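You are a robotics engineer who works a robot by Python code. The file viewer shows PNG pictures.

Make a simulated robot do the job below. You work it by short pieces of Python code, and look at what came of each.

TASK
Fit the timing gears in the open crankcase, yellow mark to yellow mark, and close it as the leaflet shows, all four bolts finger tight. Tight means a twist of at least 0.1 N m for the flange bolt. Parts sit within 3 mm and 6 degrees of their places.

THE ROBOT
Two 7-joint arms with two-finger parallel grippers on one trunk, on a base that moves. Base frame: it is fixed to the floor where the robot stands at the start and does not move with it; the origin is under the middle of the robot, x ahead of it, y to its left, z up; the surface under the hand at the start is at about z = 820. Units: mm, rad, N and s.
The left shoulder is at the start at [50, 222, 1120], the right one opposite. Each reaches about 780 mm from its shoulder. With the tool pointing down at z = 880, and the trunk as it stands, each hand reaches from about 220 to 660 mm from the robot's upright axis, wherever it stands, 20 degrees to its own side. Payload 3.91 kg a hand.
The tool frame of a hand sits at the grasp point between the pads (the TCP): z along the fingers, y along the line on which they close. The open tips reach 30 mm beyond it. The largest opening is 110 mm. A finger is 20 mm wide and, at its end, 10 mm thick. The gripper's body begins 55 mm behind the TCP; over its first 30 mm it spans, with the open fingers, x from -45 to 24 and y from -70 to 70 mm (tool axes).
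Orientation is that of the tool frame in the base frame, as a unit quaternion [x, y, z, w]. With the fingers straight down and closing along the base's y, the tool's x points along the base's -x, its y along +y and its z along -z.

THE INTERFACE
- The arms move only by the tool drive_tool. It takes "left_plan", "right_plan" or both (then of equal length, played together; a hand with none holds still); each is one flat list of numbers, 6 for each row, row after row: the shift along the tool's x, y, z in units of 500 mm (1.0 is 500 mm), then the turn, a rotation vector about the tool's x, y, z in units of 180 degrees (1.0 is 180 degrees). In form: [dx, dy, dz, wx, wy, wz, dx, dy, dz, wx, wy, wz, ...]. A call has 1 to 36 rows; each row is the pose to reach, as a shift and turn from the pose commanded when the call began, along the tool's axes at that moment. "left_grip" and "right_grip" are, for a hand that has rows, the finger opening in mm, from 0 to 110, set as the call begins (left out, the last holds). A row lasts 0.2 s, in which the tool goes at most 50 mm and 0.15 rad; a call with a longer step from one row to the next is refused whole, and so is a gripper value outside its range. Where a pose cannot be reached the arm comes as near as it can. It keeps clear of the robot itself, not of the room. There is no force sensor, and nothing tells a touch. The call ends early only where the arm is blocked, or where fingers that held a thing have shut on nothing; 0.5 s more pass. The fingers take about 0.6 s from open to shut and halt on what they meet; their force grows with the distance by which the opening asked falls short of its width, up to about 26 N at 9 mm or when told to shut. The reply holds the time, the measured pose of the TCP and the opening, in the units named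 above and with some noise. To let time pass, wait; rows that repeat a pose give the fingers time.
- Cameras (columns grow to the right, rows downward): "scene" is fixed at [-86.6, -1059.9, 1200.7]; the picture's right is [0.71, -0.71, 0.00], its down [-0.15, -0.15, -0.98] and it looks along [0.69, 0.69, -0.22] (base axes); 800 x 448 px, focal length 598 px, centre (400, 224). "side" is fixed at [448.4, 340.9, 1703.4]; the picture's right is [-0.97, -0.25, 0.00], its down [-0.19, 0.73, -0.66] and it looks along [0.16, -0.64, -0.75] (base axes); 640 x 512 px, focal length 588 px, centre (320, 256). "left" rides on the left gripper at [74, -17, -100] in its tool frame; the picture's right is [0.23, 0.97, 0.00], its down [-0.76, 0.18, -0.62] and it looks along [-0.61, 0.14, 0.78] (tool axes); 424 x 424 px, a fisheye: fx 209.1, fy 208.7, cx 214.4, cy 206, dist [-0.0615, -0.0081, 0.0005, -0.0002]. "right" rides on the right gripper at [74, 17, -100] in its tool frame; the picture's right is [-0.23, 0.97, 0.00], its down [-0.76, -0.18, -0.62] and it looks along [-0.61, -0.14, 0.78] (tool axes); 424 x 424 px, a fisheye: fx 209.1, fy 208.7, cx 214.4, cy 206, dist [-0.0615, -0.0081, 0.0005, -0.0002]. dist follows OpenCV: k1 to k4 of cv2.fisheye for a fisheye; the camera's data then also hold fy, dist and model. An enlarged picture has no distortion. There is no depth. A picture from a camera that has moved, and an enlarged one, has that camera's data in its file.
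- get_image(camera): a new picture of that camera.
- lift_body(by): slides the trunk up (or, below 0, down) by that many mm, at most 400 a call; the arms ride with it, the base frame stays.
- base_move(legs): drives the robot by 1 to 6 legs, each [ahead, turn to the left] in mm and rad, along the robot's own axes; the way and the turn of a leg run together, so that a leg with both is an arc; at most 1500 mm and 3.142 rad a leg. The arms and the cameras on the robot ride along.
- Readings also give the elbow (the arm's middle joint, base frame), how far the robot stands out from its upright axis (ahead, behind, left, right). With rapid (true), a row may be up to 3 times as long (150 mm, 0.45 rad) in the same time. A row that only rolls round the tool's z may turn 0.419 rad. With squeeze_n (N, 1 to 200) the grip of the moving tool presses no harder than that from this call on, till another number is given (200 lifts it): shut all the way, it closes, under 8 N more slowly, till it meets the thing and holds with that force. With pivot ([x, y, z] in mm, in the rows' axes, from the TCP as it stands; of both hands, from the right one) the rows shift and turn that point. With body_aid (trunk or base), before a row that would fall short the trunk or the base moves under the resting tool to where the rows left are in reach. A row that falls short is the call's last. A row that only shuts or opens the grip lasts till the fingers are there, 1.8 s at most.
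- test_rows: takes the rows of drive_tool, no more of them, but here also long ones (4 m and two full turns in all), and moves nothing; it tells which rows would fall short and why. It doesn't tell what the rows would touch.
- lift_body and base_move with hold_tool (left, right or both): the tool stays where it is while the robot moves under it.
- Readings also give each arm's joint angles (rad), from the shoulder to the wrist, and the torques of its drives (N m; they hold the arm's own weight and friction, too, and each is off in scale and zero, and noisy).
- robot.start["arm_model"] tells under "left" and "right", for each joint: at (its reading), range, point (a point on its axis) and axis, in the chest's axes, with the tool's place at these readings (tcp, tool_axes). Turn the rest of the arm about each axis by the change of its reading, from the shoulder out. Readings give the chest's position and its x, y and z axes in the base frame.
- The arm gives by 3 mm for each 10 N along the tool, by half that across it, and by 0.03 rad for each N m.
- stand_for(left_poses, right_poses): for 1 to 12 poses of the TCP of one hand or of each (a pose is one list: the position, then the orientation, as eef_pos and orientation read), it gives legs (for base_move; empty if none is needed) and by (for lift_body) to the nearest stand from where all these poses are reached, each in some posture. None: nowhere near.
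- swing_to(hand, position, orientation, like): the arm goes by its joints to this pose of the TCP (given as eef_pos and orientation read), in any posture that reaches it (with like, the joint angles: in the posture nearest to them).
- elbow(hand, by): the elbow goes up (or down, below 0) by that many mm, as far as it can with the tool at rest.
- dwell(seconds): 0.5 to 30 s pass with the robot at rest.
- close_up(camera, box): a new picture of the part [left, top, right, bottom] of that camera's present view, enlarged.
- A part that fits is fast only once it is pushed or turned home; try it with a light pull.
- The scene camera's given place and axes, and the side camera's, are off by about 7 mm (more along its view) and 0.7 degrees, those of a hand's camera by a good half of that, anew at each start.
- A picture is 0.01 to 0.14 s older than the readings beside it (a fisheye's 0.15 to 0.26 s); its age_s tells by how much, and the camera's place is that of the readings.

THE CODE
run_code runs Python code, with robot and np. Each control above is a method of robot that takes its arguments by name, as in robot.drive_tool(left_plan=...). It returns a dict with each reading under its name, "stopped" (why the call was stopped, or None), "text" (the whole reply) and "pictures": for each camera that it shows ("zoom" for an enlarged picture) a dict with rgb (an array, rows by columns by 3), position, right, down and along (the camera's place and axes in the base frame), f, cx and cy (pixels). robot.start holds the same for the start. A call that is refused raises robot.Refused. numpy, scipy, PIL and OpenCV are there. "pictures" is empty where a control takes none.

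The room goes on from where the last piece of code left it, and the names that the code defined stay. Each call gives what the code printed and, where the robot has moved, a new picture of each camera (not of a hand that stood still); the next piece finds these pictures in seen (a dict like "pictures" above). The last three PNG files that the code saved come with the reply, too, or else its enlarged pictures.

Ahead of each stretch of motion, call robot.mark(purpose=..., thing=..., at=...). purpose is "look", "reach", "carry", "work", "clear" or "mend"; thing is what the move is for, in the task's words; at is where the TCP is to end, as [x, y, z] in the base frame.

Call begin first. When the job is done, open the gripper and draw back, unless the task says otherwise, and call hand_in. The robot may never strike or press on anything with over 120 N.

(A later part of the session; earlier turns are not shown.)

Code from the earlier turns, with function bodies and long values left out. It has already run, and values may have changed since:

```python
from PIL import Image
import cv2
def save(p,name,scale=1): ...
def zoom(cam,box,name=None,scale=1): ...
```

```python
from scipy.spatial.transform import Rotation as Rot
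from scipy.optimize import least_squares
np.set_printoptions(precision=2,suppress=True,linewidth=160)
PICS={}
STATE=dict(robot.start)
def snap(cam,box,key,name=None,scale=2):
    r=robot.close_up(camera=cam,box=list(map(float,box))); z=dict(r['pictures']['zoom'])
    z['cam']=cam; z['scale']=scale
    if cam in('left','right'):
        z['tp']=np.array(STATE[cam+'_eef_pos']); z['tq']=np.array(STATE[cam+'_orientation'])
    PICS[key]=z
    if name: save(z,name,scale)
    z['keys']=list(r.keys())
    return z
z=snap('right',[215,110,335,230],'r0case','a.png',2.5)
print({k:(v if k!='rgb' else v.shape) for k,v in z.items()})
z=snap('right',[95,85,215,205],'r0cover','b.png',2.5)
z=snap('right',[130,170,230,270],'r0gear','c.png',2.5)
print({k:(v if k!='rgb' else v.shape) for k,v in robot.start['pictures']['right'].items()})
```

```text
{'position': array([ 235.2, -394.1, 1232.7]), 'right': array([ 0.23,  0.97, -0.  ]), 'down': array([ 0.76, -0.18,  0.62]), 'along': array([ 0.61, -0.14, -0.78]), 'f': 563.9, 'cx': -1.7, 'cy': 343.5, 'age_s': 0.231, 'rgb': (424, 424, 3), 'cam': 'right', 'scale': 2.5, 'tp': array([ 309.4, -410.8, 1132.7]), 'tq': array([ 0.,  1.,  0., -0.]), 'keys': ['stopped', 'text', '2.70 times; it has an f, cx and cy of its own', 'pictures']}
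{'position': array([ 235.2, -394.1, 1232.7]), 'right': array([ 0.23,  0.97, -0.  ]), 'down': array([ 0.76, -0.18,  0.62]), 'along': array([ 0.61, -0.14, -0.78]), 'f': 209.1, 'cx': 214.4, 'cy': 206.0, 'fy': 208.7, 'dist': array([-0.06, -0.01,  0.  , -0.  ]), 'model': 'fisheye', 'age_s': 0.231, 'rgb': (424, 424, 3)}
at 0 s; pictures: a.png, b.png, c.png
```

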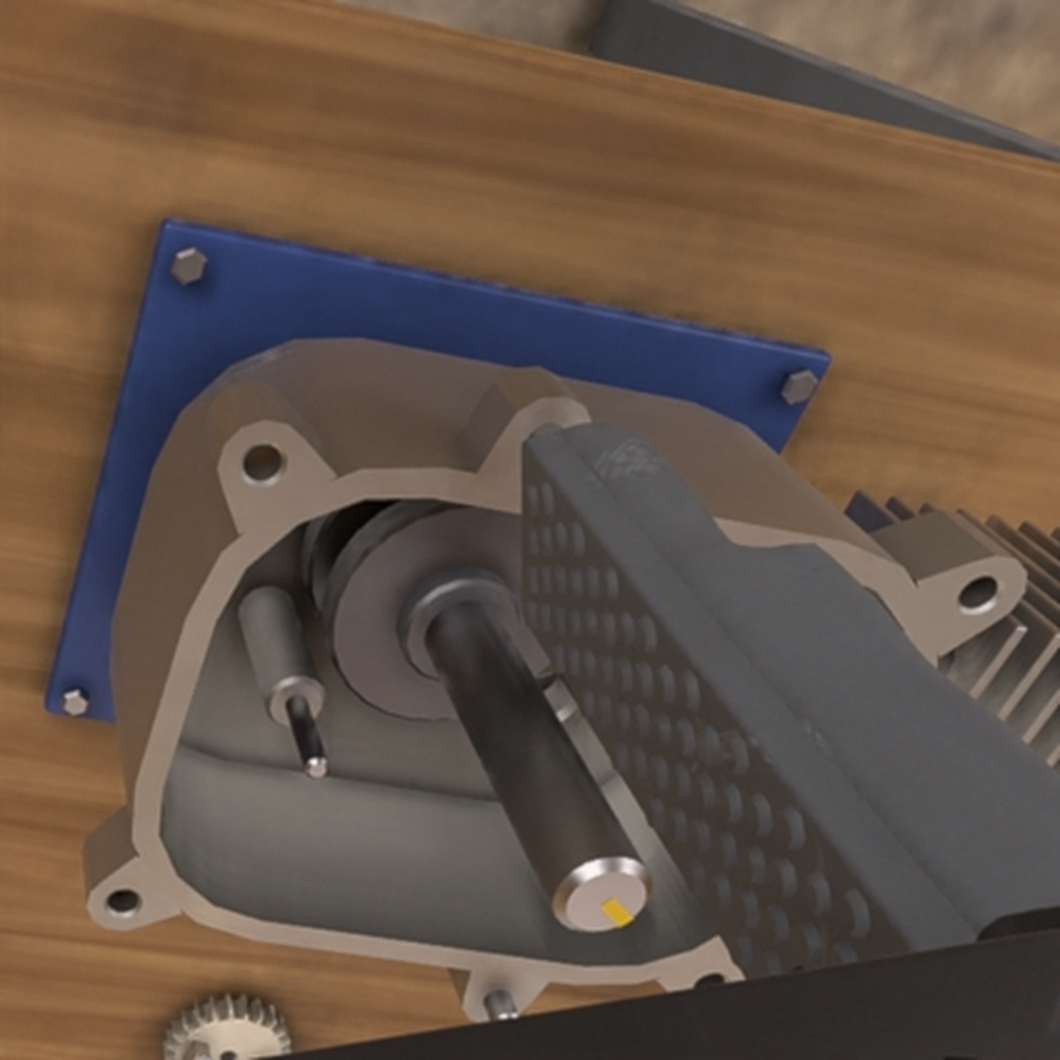

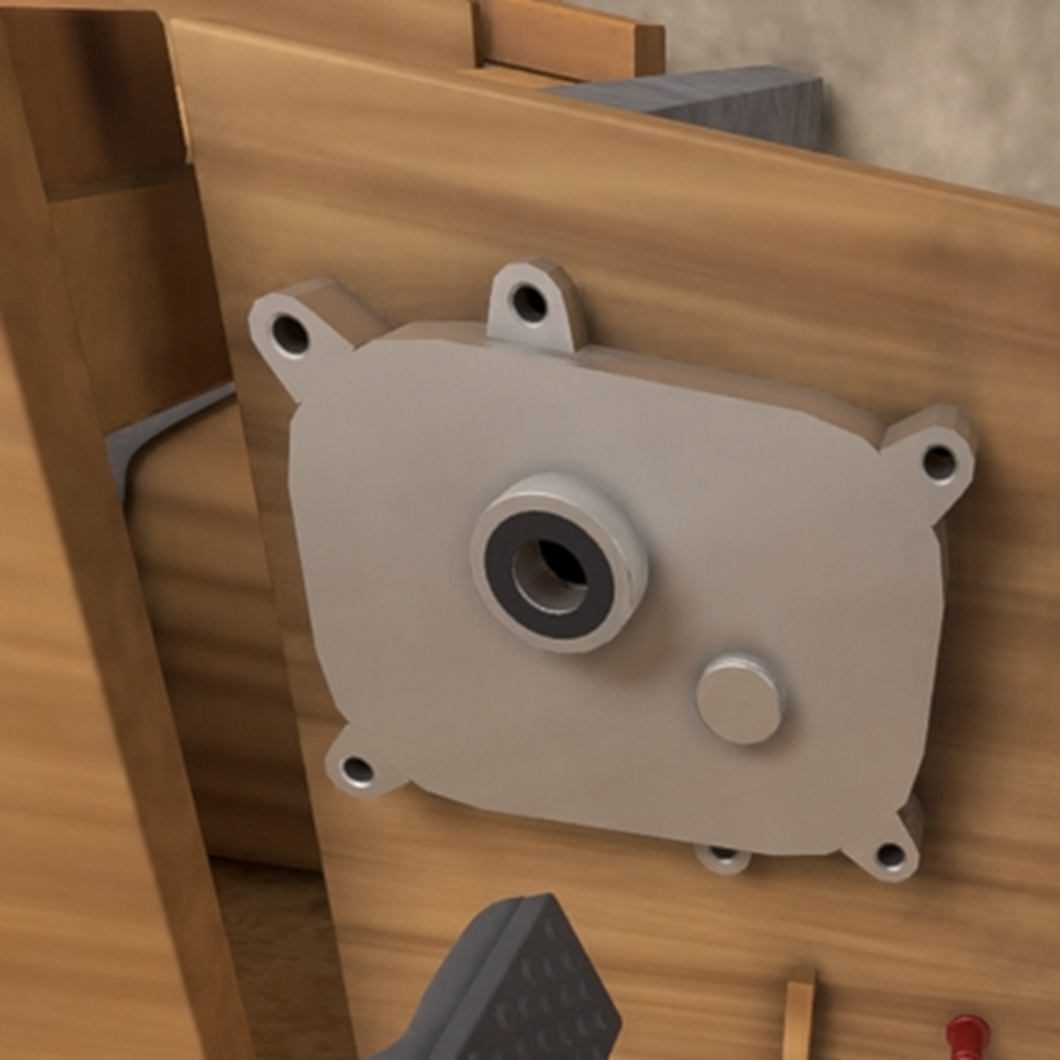

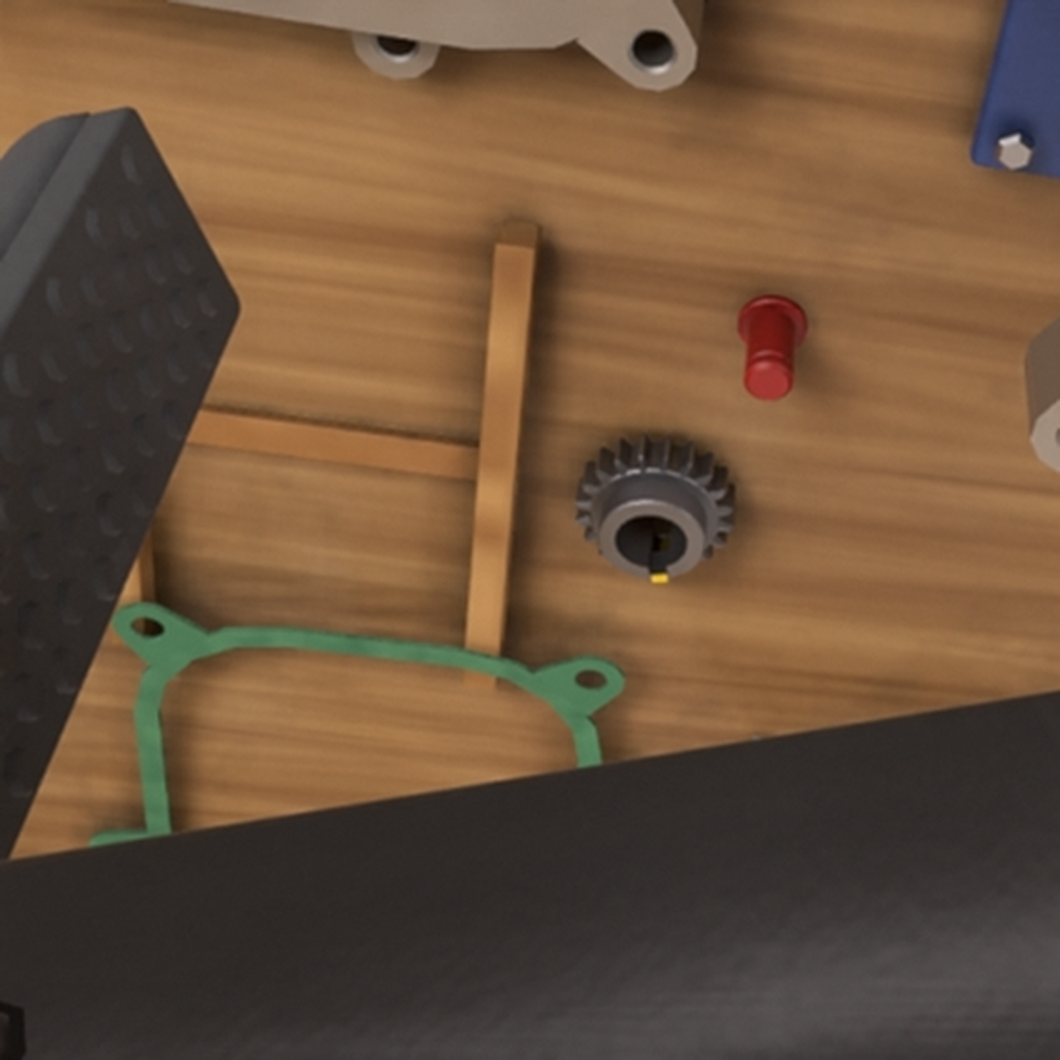

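```python
z=snap('left',[50,85,150,185],'l0case','a.png',2.5)
z=snap('left',[120,140,230,250],'l0cam','b.png',2.5)
z=snap('side',[150,295,257,390],'s_bolts','c.png',2)
snap('side',[330,215,480,335],'s_case'); snap('scene',[230,200,390,370],'c_case')
snap('side',[275,185,395,275],'s_gear'); snap('side',[260,390,367,475],'s_cam'); snap('scene',[400,290,533,365],'c_gear')
snap('scene',[415,310,675,420],'c_gask'); snap('scene',[265,340,445,448],'c_cover'); snap('side',[275,115,445,235],'s_gask')
for i in range(4):
    r=robot.get_image(camera='right'); p=r['pictures']['right']; print(list(r.keys()),p['position'].tolist(),p['right'].tolist(),p['along'].tolist())
```

```text
['stopped', 'text', 'taken', 'pictures'] [235.2, -394.1, 1232.7] [0.2269, 0.9739, -0.0006] [0.6066, -0.1418, -0.7823]
['stopped', 'text', 'taken', 'pictures'] [235.2, -394.1, 1232.7] [0.2269, 0.9739, -0.0006] [0.6066, -0.1418, -0.7823]
['stopped', 'text', 'taken', 'pictures'] [235.2, -394.1, 1232.7] [0.2269, 0.9739, -0.0006] [0.6066, -0.1418, -0.7823]
['stopped', 'text', 'taken', 'pictures'] [235.2, -394.1, 1232.7] [0.2269, 0.9739, -0.0006] [0.6066, -0.1418, -0.7823]
at 0 s; pictures: a.png, b.png, c.png
```

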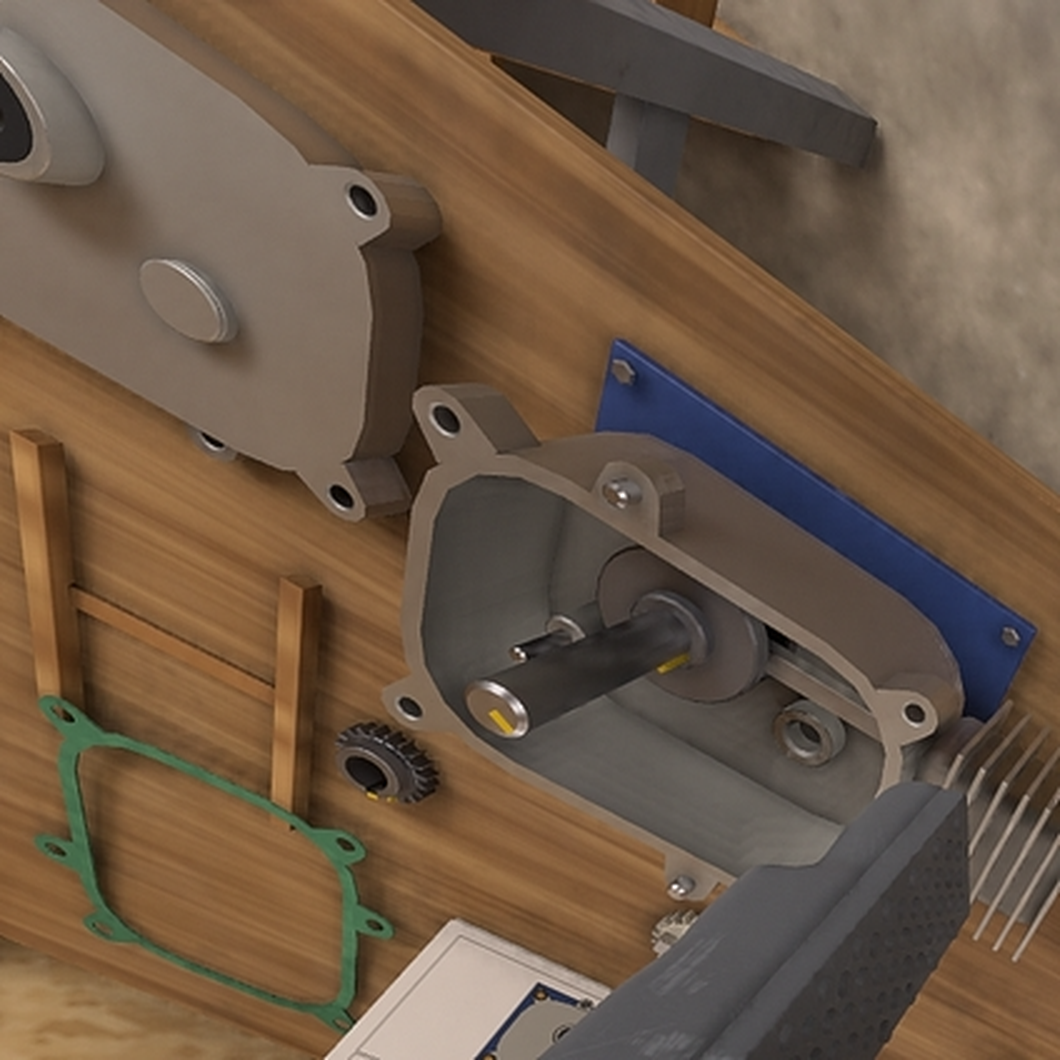

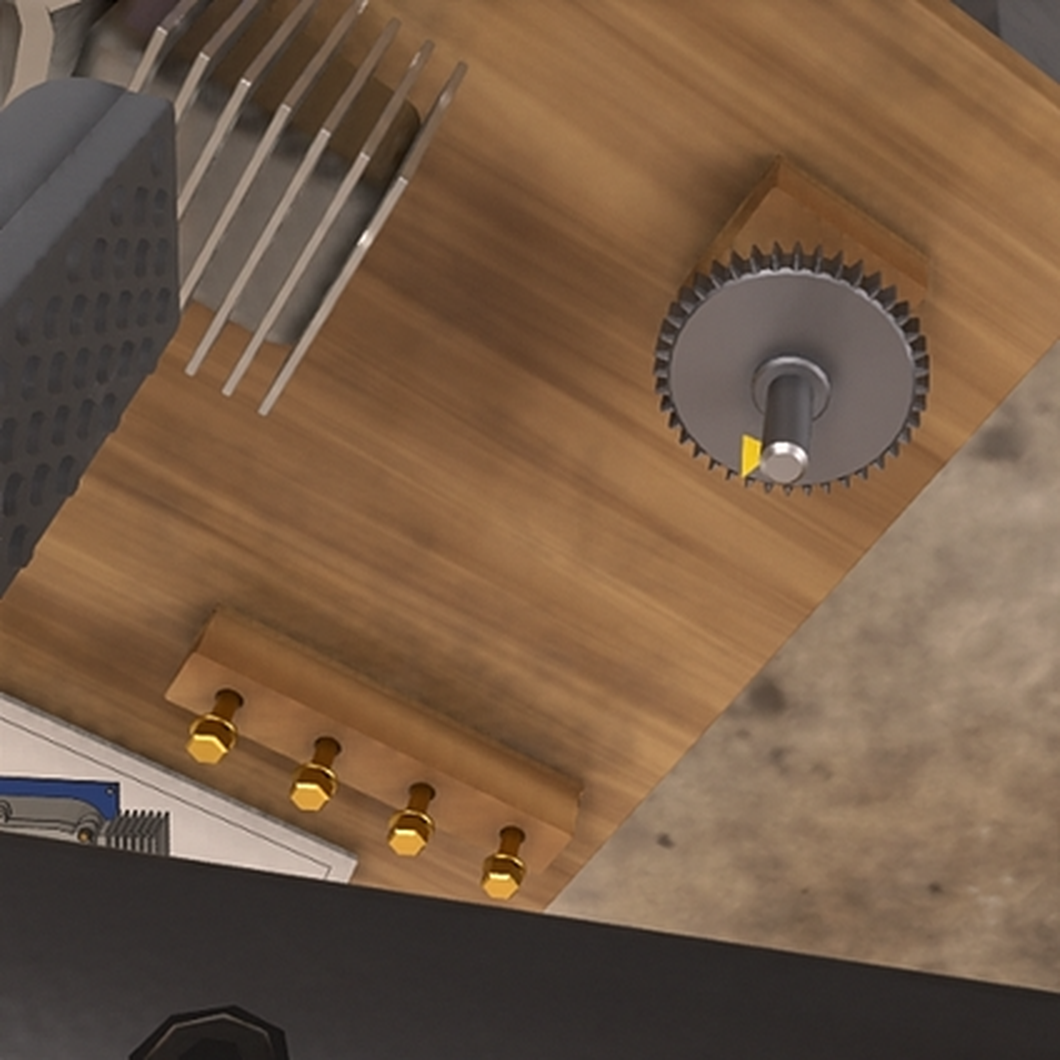

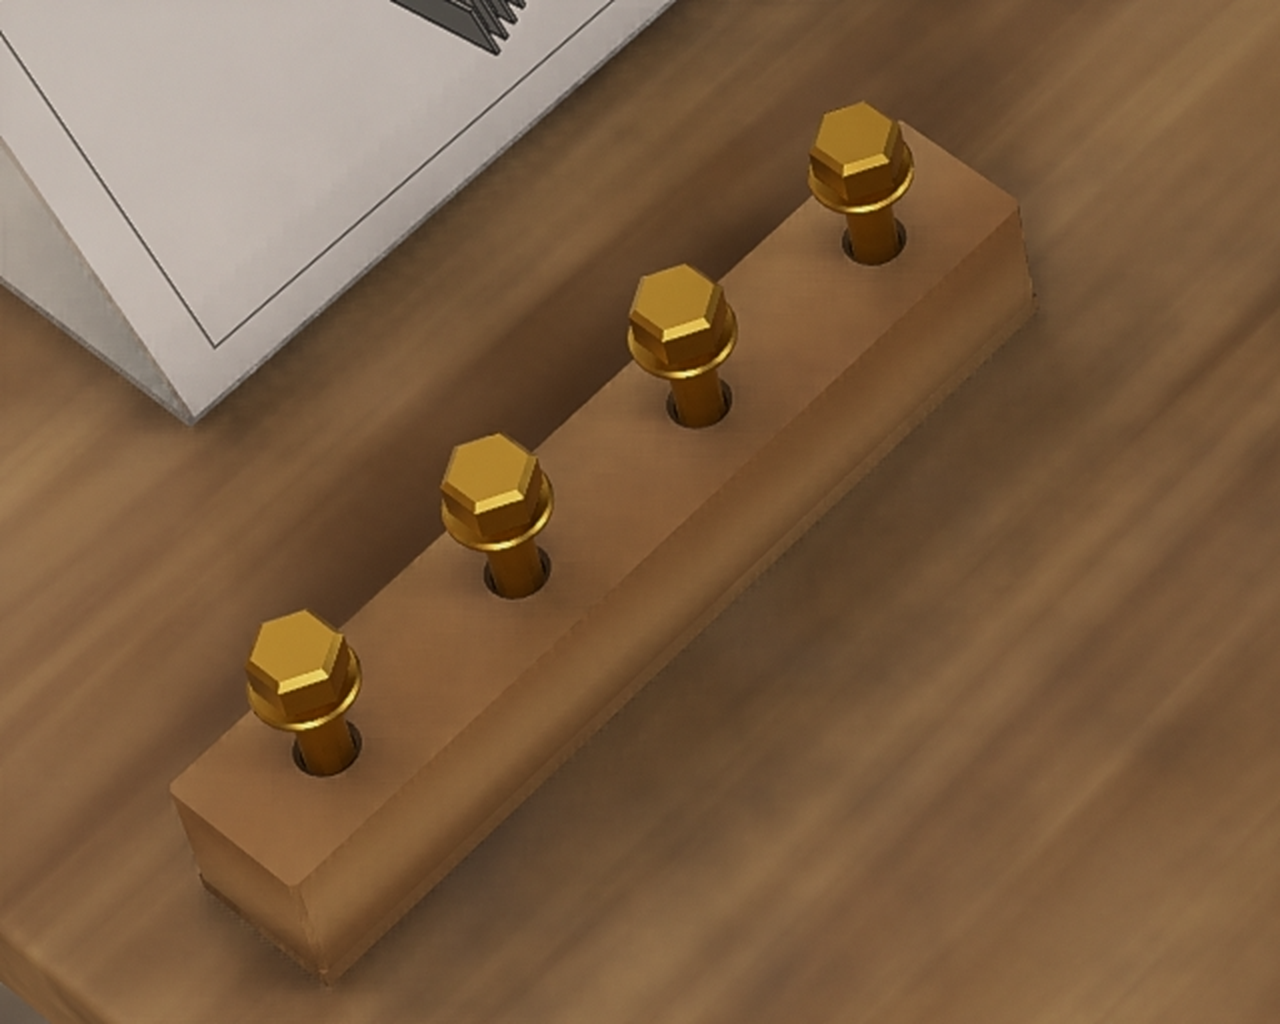

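```python
OBS=[]
def ob(key,**kw):
    for n,uv in kw.items():
        OBS[:]=[o for o in OBS if not(o[0]==key and o[1]==n)]
        OBS.append((key,n,float(uv[0]),float(uv[1]),uv[2] if len(uv)>2 else 1.5))
ob('s_case',HA=(594,66),HB=(1123,340),HC=(666,897),HD=(113,566),D1=(222,313),D2=(1059,519),crank=(810,170),gov=(728,265),bore=(442,712),PB=(1072,684),cap=(1101,101))
ob('c_case',HB=(611,413),HA=(1055,363),HD=(899,230),HC=(514,266),D2=(516,326),D1=(992,232),crank=(706,65),gov=(837,336),camtop=(493,152),PB=(602,812),PA=(1095,734),PC=(503,595),b1=(1205,285),b2=(1170,262),b3=(1137,239),b4=(1105,218))
ob('r0case',HB=(262,463),HA=(122,902),HC=(978,594),crank=(603,898),gov=(317,768),PB=(189,267),PA=(75,702),PC=(799,387),gg=(228,1056,3))
ob('l0case',HB=(443,420),HA=(408,708),HC=(915,713),D2=(617,492),D1=(678,887),crank=(495,711),gov=(517,654),bore=(805,735),PB=(623,372),PC=(1010,636),KC=(361,200),KD=(341,496),cap=(180,301),G2=(62,712),G1=(346,846),GDa=(373,925),GDb=(56,849),G3=(102,925),G4=(341,1020,3),cg=(364,772))
ob('r0cover',KB=(289,334),KC=(939,463),KD=(891,856),KA=(357,771),KD2=(529,302),boss=(549,575),cap=(739,702),KD1=(723,850,3))
ob('c_cover',KC=(189,247),KD=(938,122),KA=(1353,613),KB=(443,806),KD2=(232,706),boss=(623,357),cap=(747,246))
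ob('s_gask',G1=(453,653),G2=(703,427),G3=(257,239),GDa=(260,609),GDb=(432,275),KD1=(1177,842))
ob('c_gask',G1=(561,293),G2=(869,503),G3=(1475,425),G4=(1116,237),GDa=(717,252))
ob('r0gear',G2=(147,626),G1=(590,679),cg=(651,542),red=(768,381))
ob('s_gear',cg=(877,267),red=(1080,460),gg=(235,756),cgm=(811,247))
ob('c_gear',cg=(779,584),red=(244,555),gg=(381,203,3),cgm=(855,556))
ob('r0gear',cgm=(659,578))
ob('s_cam',camtop=(640,268),cammark=(371,306)); ob('l0cam',camtop=(784,464),cammark=(742,479),b1=(208,748),b2=(311,794),b3=(407,839),b4=(501,882))
ob('s_bolts',b1=(856,134),b2=(677,297),b3=(490,467),b4=(297,645))
CAMS=['scene','side','left','right']
CORR={c:np.zeros(6) for c in CAMS}
PCORR={}
def posekey(z): return (z['cam'],)+tuple(np.round(z['position'],1))+tuple(np.round(z['right'],4))
def campose(z,corr=None,pc=None):
    corr=CORR if corr is None else corr; pc=PCORR if pc is None else pc
    if '_R' not in z:
        R=np.array([z['right'],z['down'],z['along']]).T; U,_,Vt=np.linalg.svd(R); z['_R']=U@Vt; z['_k']=posekey(z)
    R=z['_R']; p=np.array(z['position'],float)
    c=corr[z['cam']]
    if z['_k'] in pc: c=c+pc[z['_k']]
    return p+R@c[:3], R@Rot.from_rotvec(c[3:]).as_matrix()
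def getz(k): return PICS[k] if isinstance(k,str) else k
def proj(k,P,corr=None,pc=None):
    z=getz(k); p,R=campose(z,corr,pc); q=(np.asarray(P,float)-p)@R
    return np.stack([z['f']*q[...,0]/q[...,2]+z['cx'],z['f']*q[...,1]/q[...,2]+z['cy']],-1)*z['scale']
def ray(k,u,v):
    z=getz(k); p,R=campose(z); s=z['scale']
    d=R@np.array([(u/s-z['cx'])/z['f'],(v/s-z['cy'])/z['f'],1]); return p,d/np.linalg.norm(d)
def onz(k,u,v,zz):
    p,d=ray(k,u,v); return p+d*(zz-p[2])/d[2]
def tri(lst):
    A=np.zeros((3,3));b=np.zeros(3)
    for k,u,v in lst:
        p,d=ray(k,u,v); M=np.eye(3)-np.outer(d,d); A+=M; b+=M@p
    return np.linalg.lstsq(A,b,rcond=None)[0]
PTS={}
LEVEL=[['HA','HB','HC','HD'],['D1','D2'],['PA','PB','PC'],['KA','KB','KC','KD'],['b1','b2','b3','b4']]
EXTRA=[]
def BA(verbose=True):
    names=sorted({o[1] for o in OBS})
    names=[n for n in names if len({posekey(PICS[o[0]]) for o in OBS if o[1]==n})>=2]
    obs=[o for o in OBS if o[1] in names]
    keys=sorted({o[0] for o in obs})
    pk=sorted({posekey(PICS[k]) for k in keys if PICS[k]['cam'] in('left','right')})
    P0=np.array([tri([(o[0],o[2],o[3]) for o in obs if o[1]==n]) for n in names])
    x0=np.concatenate([np.concatenate([CORR[c] for c in CAMS]),np.zeros(6*len(pk)),P0.ravel()])
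    grp={k:([names.index(o[1]) for o in obs if o[0]==k],np.array([o[2:4] for o in obs if o[0]==k]),np.array([o[4] for o in obs if o[0]==k])) for k in keys}
    def unpack(x):
        return {c:x[6*i:6*i+6] for i,c in enumerate(CAMS)},{k:x[24+6*i:30+6*i] for i,k in enumerate(pk)},x[24+6*len(pk):].reshape(-1,3)
    def f(x):
        corr,pc,P=unpack(x); r=[]
        for k in keys:
            i,uv,s=grp[k]; r.append(((proj(k,P[i],corr,pc)-uv)/s[:,None]).ravel())
        for c in CAMS:
            s=1 if c in('scene','side') else .55
            r.append(corr[c]/(np.array([4,4,8,.007,.007,.007])*s))
        for k in pk: r.append(pc[k]/np.array([.3,.3,.3,.001,.001,.001]))
        for L in LEVEL:
            zs=np.array([P[names.index(n),2] for n in L if n in names]); r.append((zs-zs.mean())/.1)
        d=dict(zip(names,P))
        for e in EXTRA: r.append(np.atleast_1d(e(d,corr,pc)))
        return np.concatenate(r)
    sc=np.concatenate([np.tile([1,1,1,.002,.002,.002],4+len(pk)),np.ones(P0.size)])
    s=least_squares(f,x0,x_scale=sc,loss='soft_l1',f_scale=2)
    corr,pc,P=unpack(s.x); CORR.update(corr); PCORR.clear(); PCORR.update(pc); PTS.update(dict(zip(names,P)))
    cov=np.linalg.pinv(s.jac.T@s.jac); sd=np.sqrt(np.diag(cov)); cs,_,Ps=unpack(sd)
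    for c in CAMS: print(c,corr[c][:3],np.degrees(corr[c][3:]),'+-',cs[c][:3],np.degrees(cs[c][3:]))
    if verbose:
        for n,p,q in zip(names,P,Ps):
            if verbose is True or n in verbose: print(n,p,q)
    for o in obs:
        e=proj(o[0],PTS[o[1]])-o[2:4]
        if np.linalg.norm(e)>2.5*o[4]: print('res',o[:2],e)
    print('cost',s.cost,len(obs))
BA()
```

```text
scene [ 0.39  4.36 -1.37] [0.57 0.42 0.18] +- [2.83 2.64 4.68] [0.08 0.14 0.08]
side [2.61 2.03 3.12] [-0.1   0.48 -0.05] +- [2.77 2.1  4.03] [0.09 0.12 0.12]
left [ 0.14 -0.05 -0.2 ] [-0.24  0.32  0.15] +- [1.75 1.61 2.51] [0.12 0.13 0.12]
right [ 0.35  2.01 -2.82] [0.07 0.37 0.21] +- [1.73 1.61 2.47] [0.11 0.15 0.13]
D1 [ 541.86 -316.01  957.51] [2.39 1.86 2.69]
D2 [ 375.75 -304.    957.51] [2.06 1.68 2.69]
G1 [ 635.51 -576.75  835.42] [2.83 2.61 3.15]
G2 [ 584.91 -691.62  836.  ] [2.76 2.98 3.15]
G3 [ 741.45 -760.55  824.64] [3.35 3.42 3.26]
G4 [ 790.69 -646.08  824.82] [3.74 3.13 3.3 ]
GDa [ 694.27 -584.85  831.66] [3.04 2.73 3.18]
GDb [ 682.35 -750.83  829.25] [3.25 4.31 3.99]
HA [ 481.81 -413.79  946.63] [2.26 1.93 2.71]
HB [ 367.04 -363.59  946.64] [2.06 1.72 2.7 ]
HC [ 435.97 -206.57  946.6 ] [2.14 1.69 2.71]
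HD [ 550.64 -257.01  946.61] [2.42 1.82 2.71]
KA [ 365.4  -649.39  849.77] [2.3  2.63 3.03]
KB [ 250.47 -599.14  849.76] [2.21 2.4  3.03]
KC [ 319.64 -442.77  849.73] [2.11 1.92 3.03]
KD [ 434.1  -492.72  849.73] [2.27 2.14 3.03]
KD1 [ 425.14 -551.55  836.11] [2.33 2.68 3.45]
KD2 [ 259.01 -540.16  835.77] [2.18 2.2  3.08]
PA [ 487.37 -422.01  835.15] [2.39 2.02 3.08]
PB [ 357.35 -364.8   835.13] [2.12 1.78 3.08]
PC [ 430.35 -198.31  835.14] [2.24 1.79 3.08]
b1 [ 746.5  -201.9   880.72] [3.15 2.11 3.  ]
b2 [ 762.52 -165.32  880.72] [3.23 2.15 3.  ]
b3 [ 778.66 -128.85  880.72] [3.31 2.2  3.  ]
b4 [794.44 -92.26 880.73] [3.4  2.26 3.  ]
bore [ 485.82 -284.42  885.52] [2.29 2.26 3.49]
boss [ 318.18 -552.77  870.26] [2.16 2.24 2.97]
cammark [577.29 -32.31 895.38] [2.6  2.15 3.11]
camtop [540.94 -24.16 939.36] [2.46 2.05 2.8 ]
cap [ 369.3  -519.59  858.47] [2.19 2.16 3.01]
cg [ 579.92 -540.45  843.11] [2.63 2.42 3.09]
cgm [ 593.34 -542.12  843.37] [2.67 2.44 3.09]
crank [ 434.99 -316.77 1026.37] [2.1  1.68 2.49]
gg [ 669.91 -393.98  833.39] [2.87 2.19 3.14]
gov [ 446.42 -359.63  951.39] [2.17 1.78 2.7 ]
red [ 531.24 -493.87  847.78] [2.47 2.22 3.06]
res ('l0case', 'D2') [-2.39  3.05]
res ('l0case', 'D1') [-2.02  4.73]
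cost 42.3231075423152 107
at 0 s; pictures: none, as the robot has not moved
```

```python
z=snap('scene',[150,20,330,190],'c_hand','a.png',2)
z=snap('scene',[190,110,310,185],'c_hand2','b.png',2)
z=snap('side',[480,200,600,375],'s_hand','c.png',2)
```

```text
at 0 s; pictures: a.png, b.png, c.png
```

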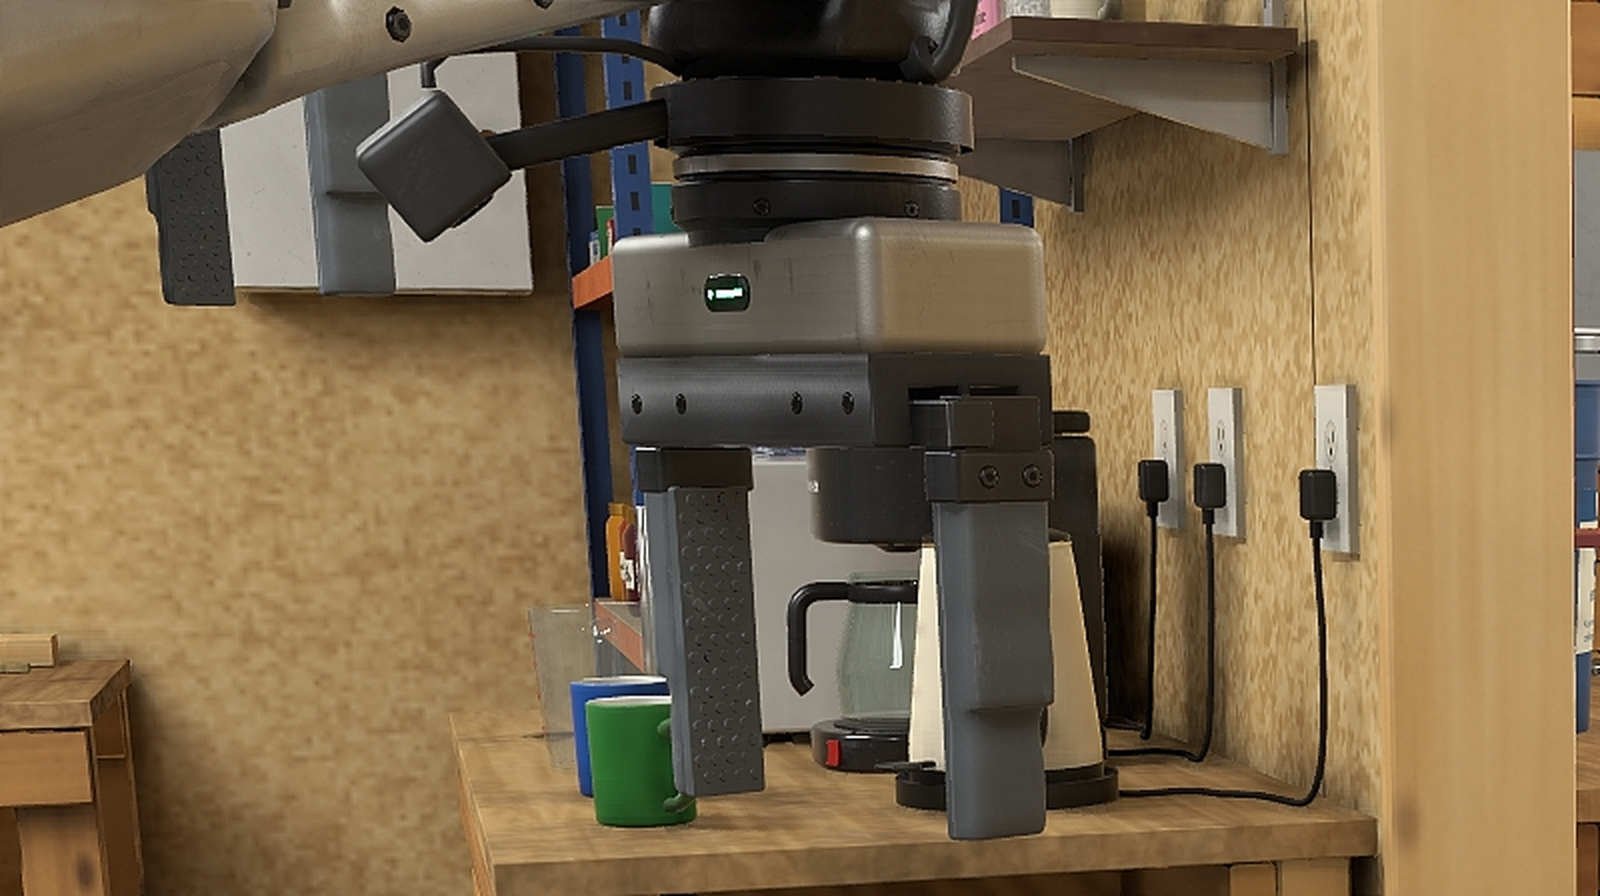

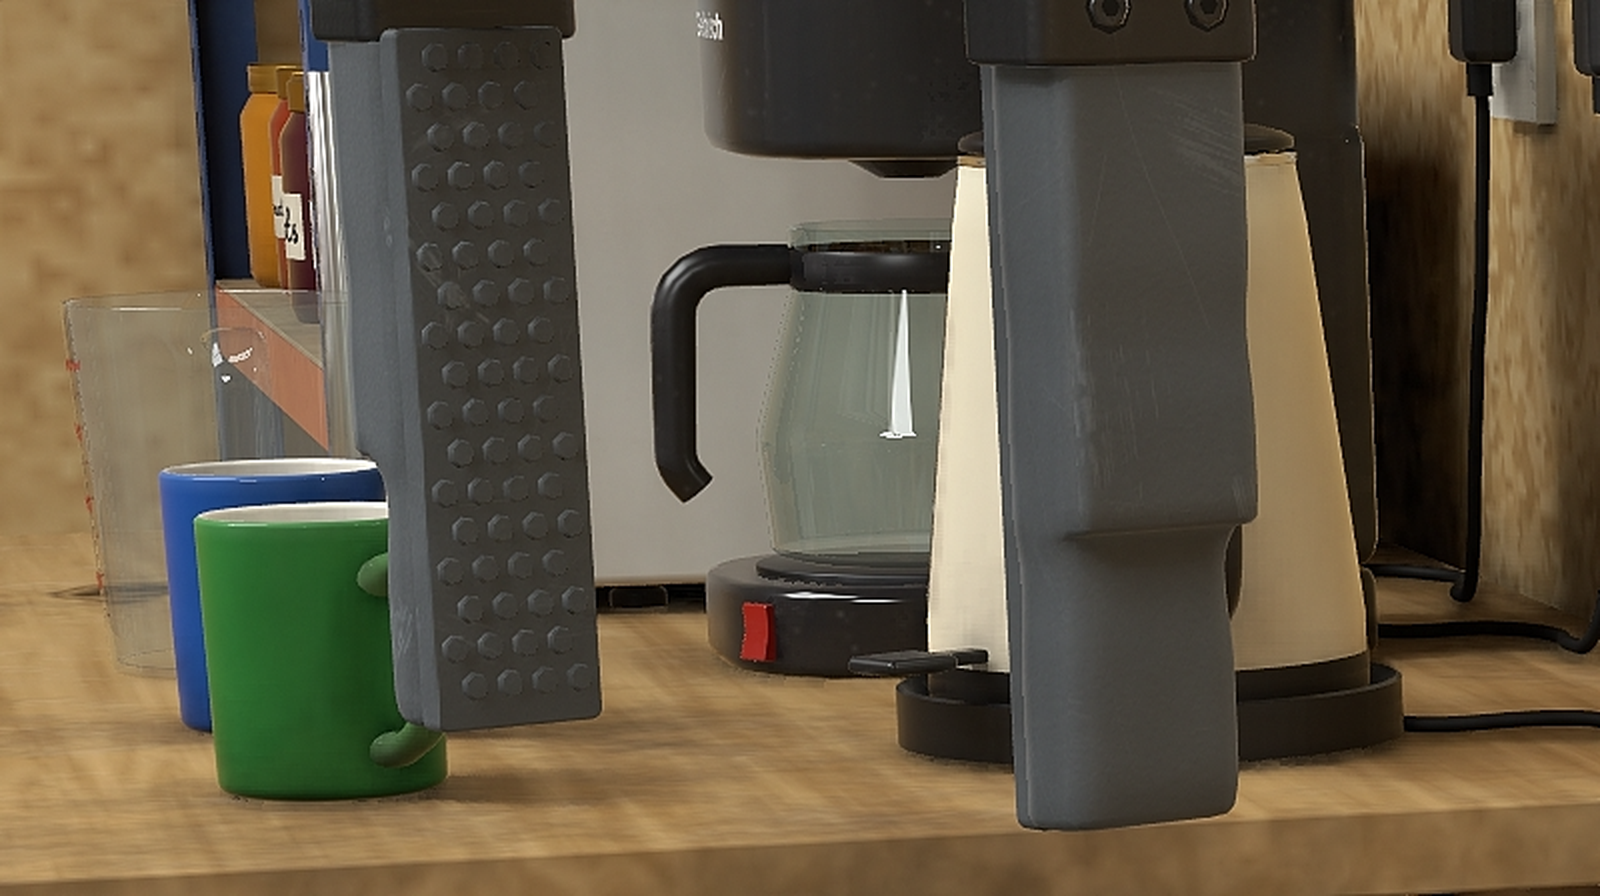

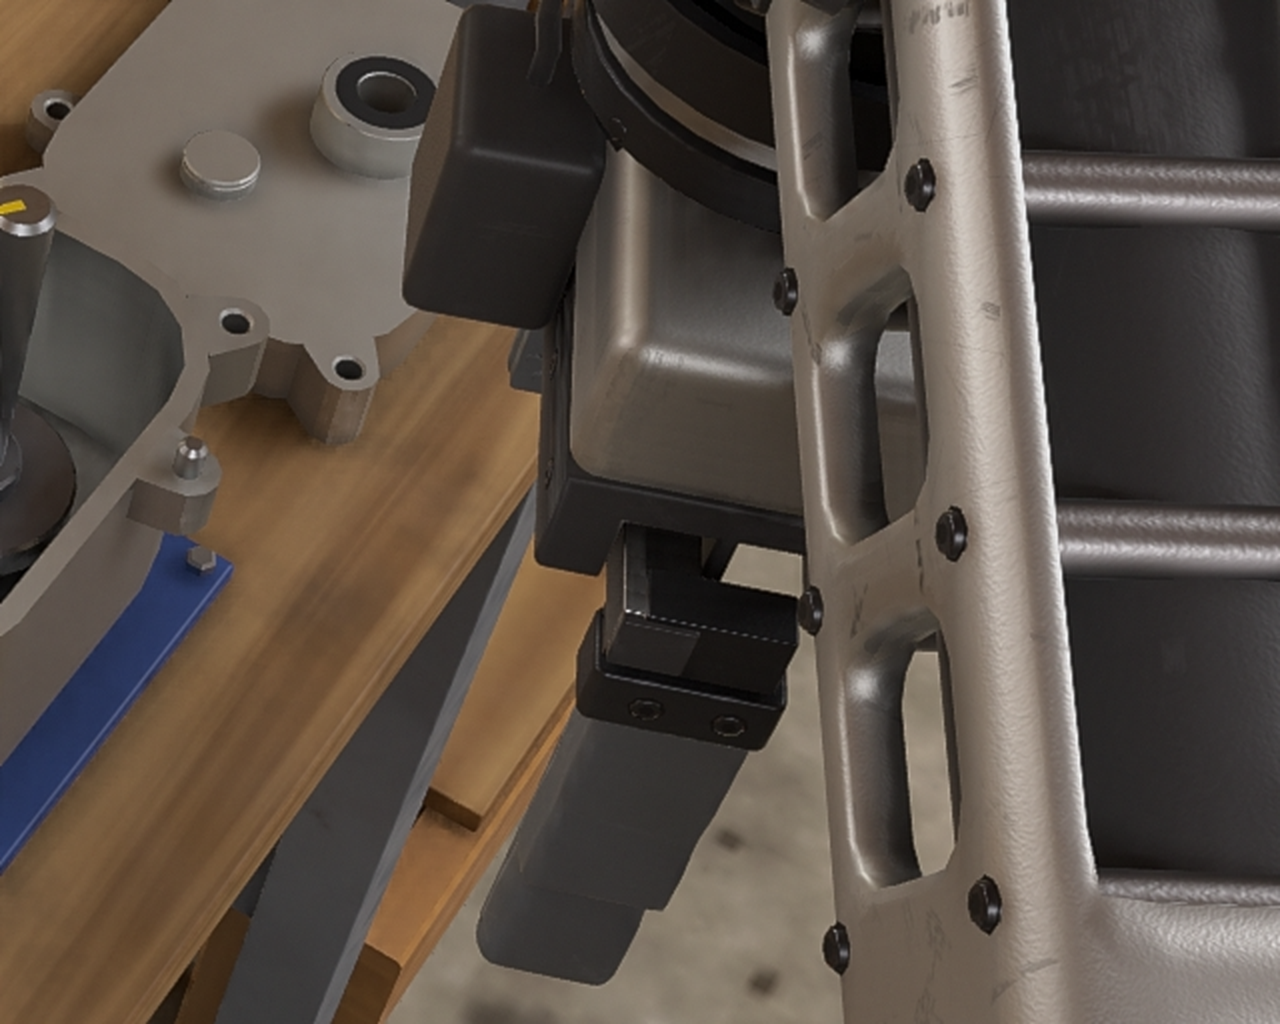

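```python
ob('s_hand',KC=(348,367),boss=(385,93),HB=(235,320),cap=(220,156),KD1=(57,107),PB=(202,556))
def toolpose(hand,st=None):
    st=STATE if st is None else st
    return np.array(st[hand+'_eef_pos'],float),Rot.from_quat(st[hand+'_orientation']).as_matrix()
tp,tR=toolpose('right')
for l in ([('c_hand2',441,729),('r0case',524,432)],[('c_hand2',603,716),('r0case',523,618)],[('c_hand2',1018,826),('r0gear',132,106)]):
    P=tri(l); print((P-tp)@tR,[proj(k,P)-(u,v) for k,u,v in l])
def onplane(k,u,v,p0,n):
    p,d=ray(k,u,v); n=np.array(n,float); return p+d*((np.array(p0)-p)@n)/(d@n)
for k,u,v,s in [('r0case',524,432,1),('r0case',523,618,1),('r0gear',132,106,-1),('r0gear',241,305,-1),('c_hand2',441,729,1),('c_hand2',603,716,1),('c_hand2',398,30,1),('c_hand2',560,28,1),('c_hand',670,449,1)]:
    print(k,(onplane(k,u,v,tp+tR[:,1]*55*s,tR[:,1])-tp)@tR)
for u,v in [(622,441),(874,445),(617,357),(868,353),(612,243),(862,225)]:
    print('body',(onplane('c_hand',u,v,tp+tR[:,0]*24,tR[:,0])-tp)@tR)
def circ(c,r,n=72,R=np.eye(3)):
    a=np.linspace(0,2*np.pi,n+1); return np.array(c)+np.stack([r*np.cos(a),r*np.sin(a),0*a],1)@R.T
def overlay(k,curves,name,crop=None,up=1,col=None):
    z=getz(k); s=z['scale']*up
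    im=np.array(Image.fromarray(z['rgb']).resize((int(z['rgb'].shape[1]*s),int(z['rgb'].shape[0]*s)),Image.LANCZOS))
    cols=[(0,255,0),(255,0,255),(0,255,255),(255,60,60),(255,255,0),(80,120,255)]
    for i,c in enumerate(curves):
        uv=np.atleast_2d(proj(k,c))*up-.5; cc=cols[i%6] if col is None else col
        if len(uv)==1: cv2.drawMarker(im,tuple(int(round(x)) for x in uv[0]),cc,cv2.MARKER_CROSS,14,1)
        else: cv2.polylines(im,[np.round(uv*16).astype(np.int32)],False,cc,1,cv2.LINE_AA,4)
    if crop: im=im[int(crop[1]*up):int(crop[3]*up),int(crop[0]*up):int(crop[2]*up)]
    Image.fromarray(im).save(name)
def axisfit(k,c,pts):
    # circle on the vertical axis through c: z and r from picture points
    def f(x): return [np.linalg.norm(onz(k,u,v,x[0])[:2]-c[:2])-x[1] for u,v in pts]
    s=least_squares(f,[c[2]-30,15]); return s.x,s.fun
print('shoulder top',axisfit('s_case',PTS['crank'],[(668,533),(808,540),(735,586),(690,572),(785,574)]))
print('web top',axisfit('s_case',PTS['crank'],[(577,560),(888,570),(735,678),(620,645),(850,645),(640,460)]))
print('crank top outer',axisfit('s_case',PTS['crank'],[(759,178),(861,180),(810,216)]))
print('crank top inner',axisfit('s_case',PTS['crank'],[(769,170),(852,171),(810,200),(810,141)]))
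print('gov shoulder',axisfit('r0case',PTS['gov'],[(266,702),(327,700),(296,676),(285,724)]))
print('gov shoulder',axisfit('s_case',PTS['gov'],[(670,366),(700,339),(714,398),(685,391)]))
print('bore outer',axisfit('s_case',PTS['bore'],[(375,712),(510,716),(442,662)]),axisfit('s_case',PTS['bore'],[(397,712),(489,716),(442,679),(442,750)]))
print('cg hub',axisfit('c_gear',PTS['cg'],[(663,590),(895,590),(779,635)]),axisfit('c_gear',PTS['cg'],[(701,584),(858,584),(779,615),(779,554)]),axisfit('c_gear',PTS['cg'],[(663,650),(893,650),(779,696)]))
print('red',axisfit('c_gear',PTS['red'],[(195,570),(294,570),(244,588)]),axisfit('c_gear',PTS['red'],[(172,735),(315,735),(244,762)]),axisfit('c_gear',PTS['red'],[(172,750),(315,750),(244,778)]))
print('boss',axisfit('c_cover',PTS['boss'],[(466,365),(782,365),(623,440)]),axisfit('c_cover',PTS['boss'],[(552,357),(694,357),(623,390),(623,326)]))
print('cam',axisfit('s_cam',PTS['camtop'],[(580,280),(700,280),(640,334)]),axisfit('s_cam',PTS['camtop'],[(542,433),(739,433),(640,520)]),axisfit('s_cam',PTS['camtop'],[(341,450),(940,450),(640,735),(640,168)]))
```

```text
[11.35 55.7  28.11] [array([-2.23,  0.72]), array([-0.92,  2.59])]
[-8.87 55.85 28.2 ] [array([ 2.37, -1.1 ]), array([ 0.83, -2.64])]
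[ 11.26 -56.27  28.05] [array([ 2.68, -1.97]), array([ 0.8 , -4.19])]
r0case [12.88 55.   25.43]
r0case [-7.53 55.   25.61]
r0gear [ 12.23 -55.    25.37]
r0gear [ -6.68 -55.    25.4 ]
c_hand2 [11.47 55.   27.97]
c_hand2 [-8.09 55.   28.18]
c_hand2 [ 11.42  55.   -46.4 ]
c_hand2 [ -7.67  55.   -46.31]
c_hand [ 12.18  55.   -55.5 ]
body [ 24.    55.84 -57.44]
body [ 24.   -53.68 -57.18]
body [ 24.    55.61 -76.86]
body [ 24.   -53.11 -76.31]
body [  24.     54.44 -102.84]
body [  24.    -53.23 -102.57]
shoulder top (array([920.75,  14.05]), array([-0.37,  0.29, -0.12,  0.52, -0.31]))
web top (array([911.67,  31.01]), array([-0.09,  0.64, -1.1 ,  1.53, -0.61, -0.37]))
crank top outer (array([975.41,  44.75]), array([ 1.23,  6.05, -7.28]))
crank top inner (array([1026.42,    7.59]), array([ 0.09,  0.04, -0.07, -0.06]))
gov shoulder (array([920.59,   7.75]), array([-0.21,  0.7 , -0.05, -0.45]))
gov shoulder (array([919.64,   8.11]), array([-0.14,  0.05, -0.09,  0.17]))
bore outer (array([884.83,  13.69]), array([-0.09,  0.12, -0.03])) (array([885.16,   9.18]), array([-0.02,  0.31, -0.17, -0.12]))
cg hub (array([810.53,  71.72]), array([  3.96,   7.4 , -11.36])) (array([1196.74,  847.24]), array([-0.,  0., -0.,  0.])) (array([802.01,  71.15]), array([  3.97,   7.4 , -11.37]))
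red (array([846.1 ,   6.22]), array([-0.15,  0.14,  0.01])) (array([795.42,  61.44]), array([ 2.83,  3.48, -6.31])) (array([793.68,  60.38]), array([ 2.92,  3.57, -6.49]))
boss (array([829.33,  73.19]), array([ 12.42,   6.61, -19.02])) (array([870.18,   9.88]), array([ 0.18,  0.12, -0.14, -0.15]))
cam (array([862.86,  34.23]), array([ 2.79,  2.69, -5.48])) (array([897.6 ,  11.95]), array([-0.01,  0.01, -0.  ])) (array([892.82,  36.44]), array([-0.06, -0.03,  0.05,  0.04]))
at 0 s; pictures: none, as the robot has not moved
```

```python
def fishproj(cam,P,pic=None):
    z=dict(pic if pic is not None else robot.get_image(camera=cam)['pictures'][cam]); z['cam']=cam
    p,R=campose(z); q=np.atleast_2d((np.asarray(P,float)-p)@R)
    if 'dist' not in z: return np.stack([z['f']*q[:,0]/q[:,2]+z['cx'],z['f']*q[:,1]/q[:,2]+z['cy']],1)
    r=np.hypot(q[:,0],q[:,1]); th=np.arctan2(r,q[:,2]); k=z['dist']
    td=th*(1+k[0]*th**2+k[1]*th**4+k[2]*th**6+k[3]*th**8)
    return np.stack([z['f']*td*q[:,0]/r+z['cx'],z['fy']*td*q[:,1]/r+z['cy']],1)
def look(cam,P,key,name=None,half=None,scale=None):
    u,v=fishproj(cam,P)[0]
    W,H={'scene':(800,448),'side':(640,512)}.get(cam,(424,424))
    half=half or W/12; hv=half*H/W
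    u=np.clip(u,half,W-half); v=np.clip(v,hv,H-hv)
    return snap(cam,[u-half,v-hv,u+half,v+hv],key,name,scale or (2.5 if cam in('left','right') else 2))
def tiles(items,name,w=40,up=4,ncol=4):
    # items: (key,label,P or uv); a crop of +-w shown pixels round each predicted point
    ims=[]
    for k,lab,P in items:
        z=PICS[k]; uv=proj(k,P) if len(P)==3 else np.array(P,float); s=z['scale']; n=2*w*up
        c=np.round(uv)
        M=np.array([[1/(s*up),0,(c[0]-w+.5/up)/s-.5],[0,1/(s*up),(c[1]-w+.5/up)/s-.5]])
        im=cv2.warpAffine(z['rgb'],M,(n,n),flags=cv2.INTER_CUBIC|cv2.WARP_INVERSE_MAP)
        for t in range(-w,w+1,10):
            for t2 in range(-w,w+1,10): cv2.circle(im,((t+w)*up,(t2+w)*up),1,(0,255,255),-1)
        cv2.drawMarker(im,(w*up,w*up),(0,255,0),cv2.MARKER_CROSS,12,1)
        cv2.putText(im,f'{k} {lab} {int(c[0])},{int(c[1])}',(3,14),0,.45,(255,255,255),1,cv2.LINE_AA); ims.append(im)
    while len(ims)%ncol: ims.append(ims[0]*0)
    Image.fromarray(np.vstack([np.hstack(ims[i:i+ncol]) for i in range(0,len(ims),ncol)])).save(name)
it=[]
for h in('right','left'):
    tp,tR=toolpose(h)
    for sy in(1,-1):
        k=f'{h[0]}0f{sy}'; look(h,tp+tR@[0,55*sy,30],k)
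        for sx in(1,-1): it.append((k,str(sx),tp+tR@[10*sx,55*sy,30]))
tiles(it,'a.png',w=40)
tp,tR=toolpose('left'); look('scene',tp+[0,0,-20],'c_lhand','b.png')
```

```text
at 0 s; pictures: a.png, b.png
```

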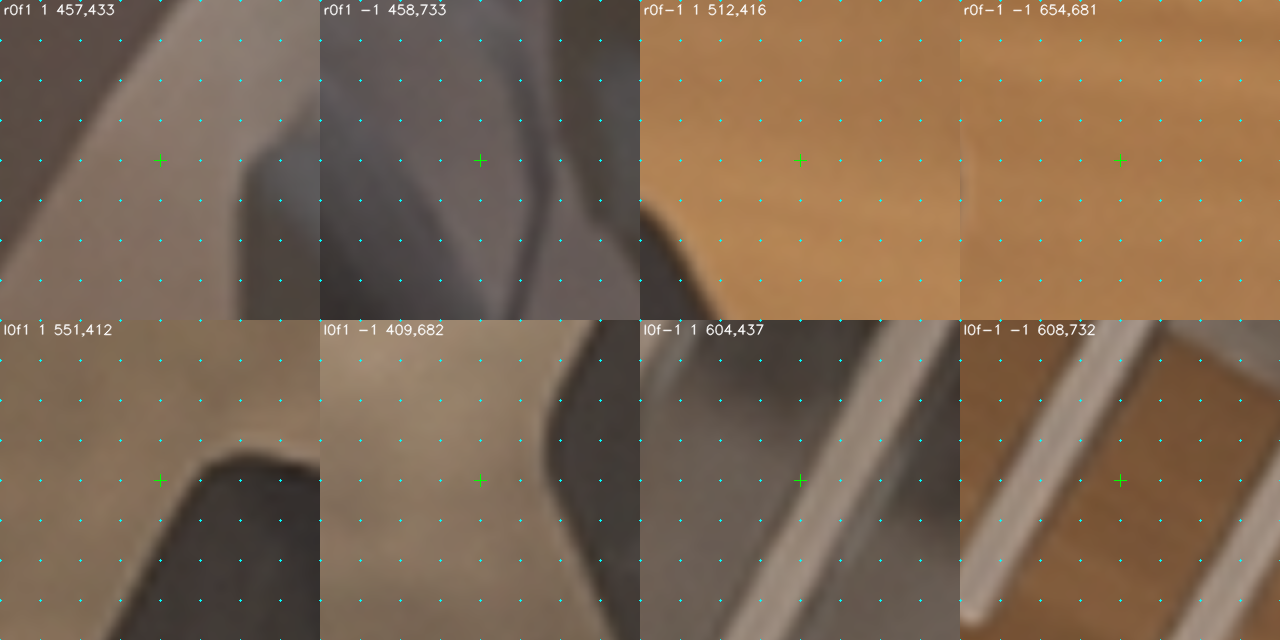

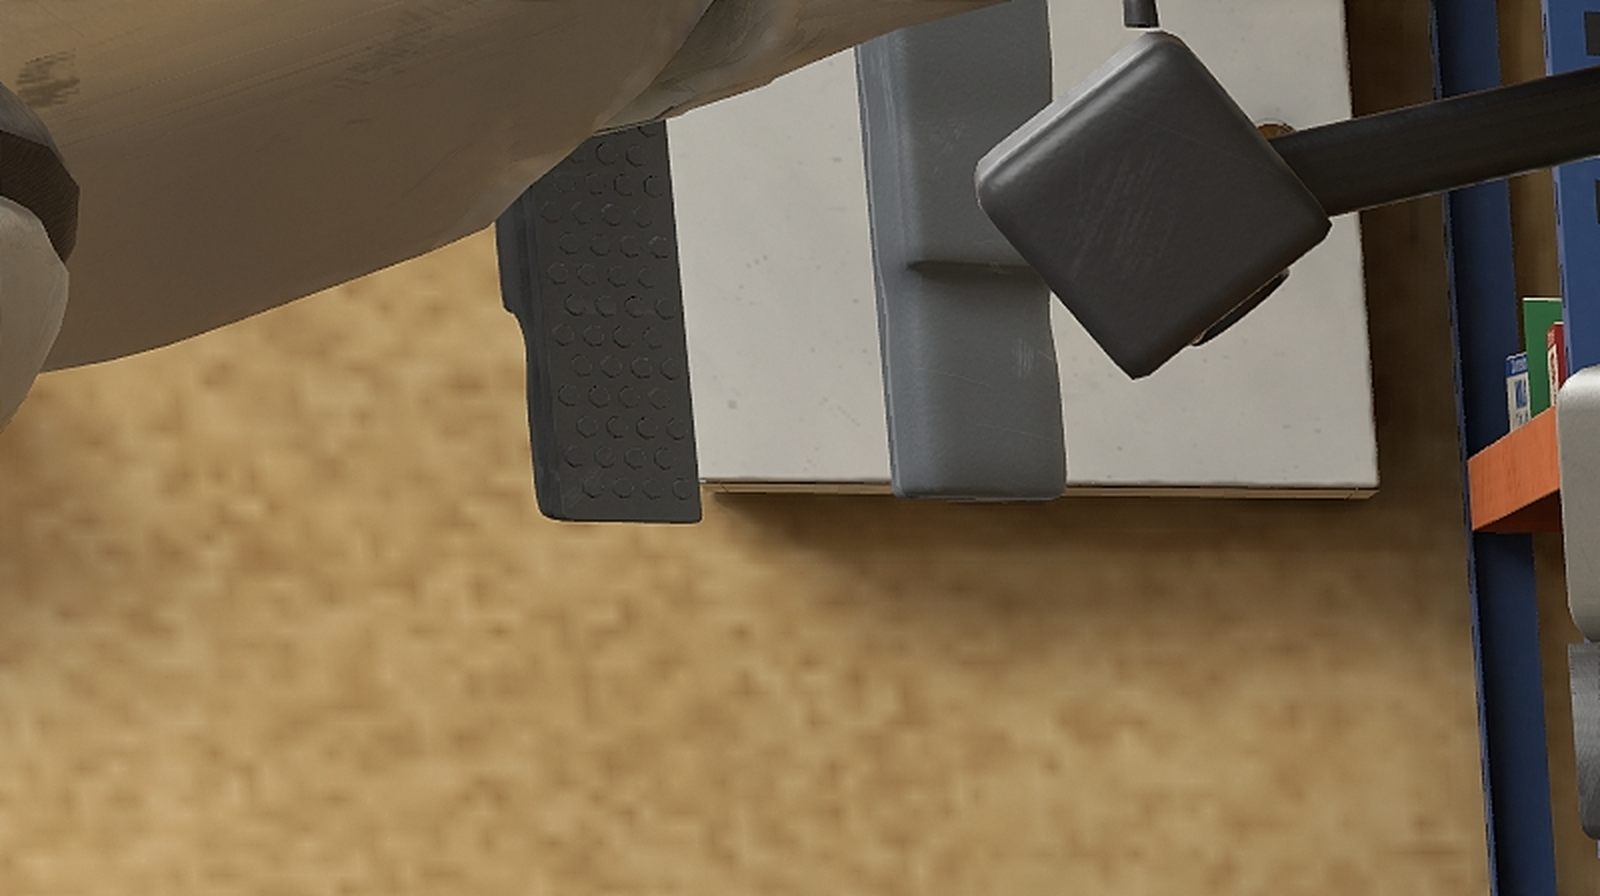

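```python
tiles(it,'a.png',w=80,up=2)
```

```text
at 0 s; pictures: a.png
```

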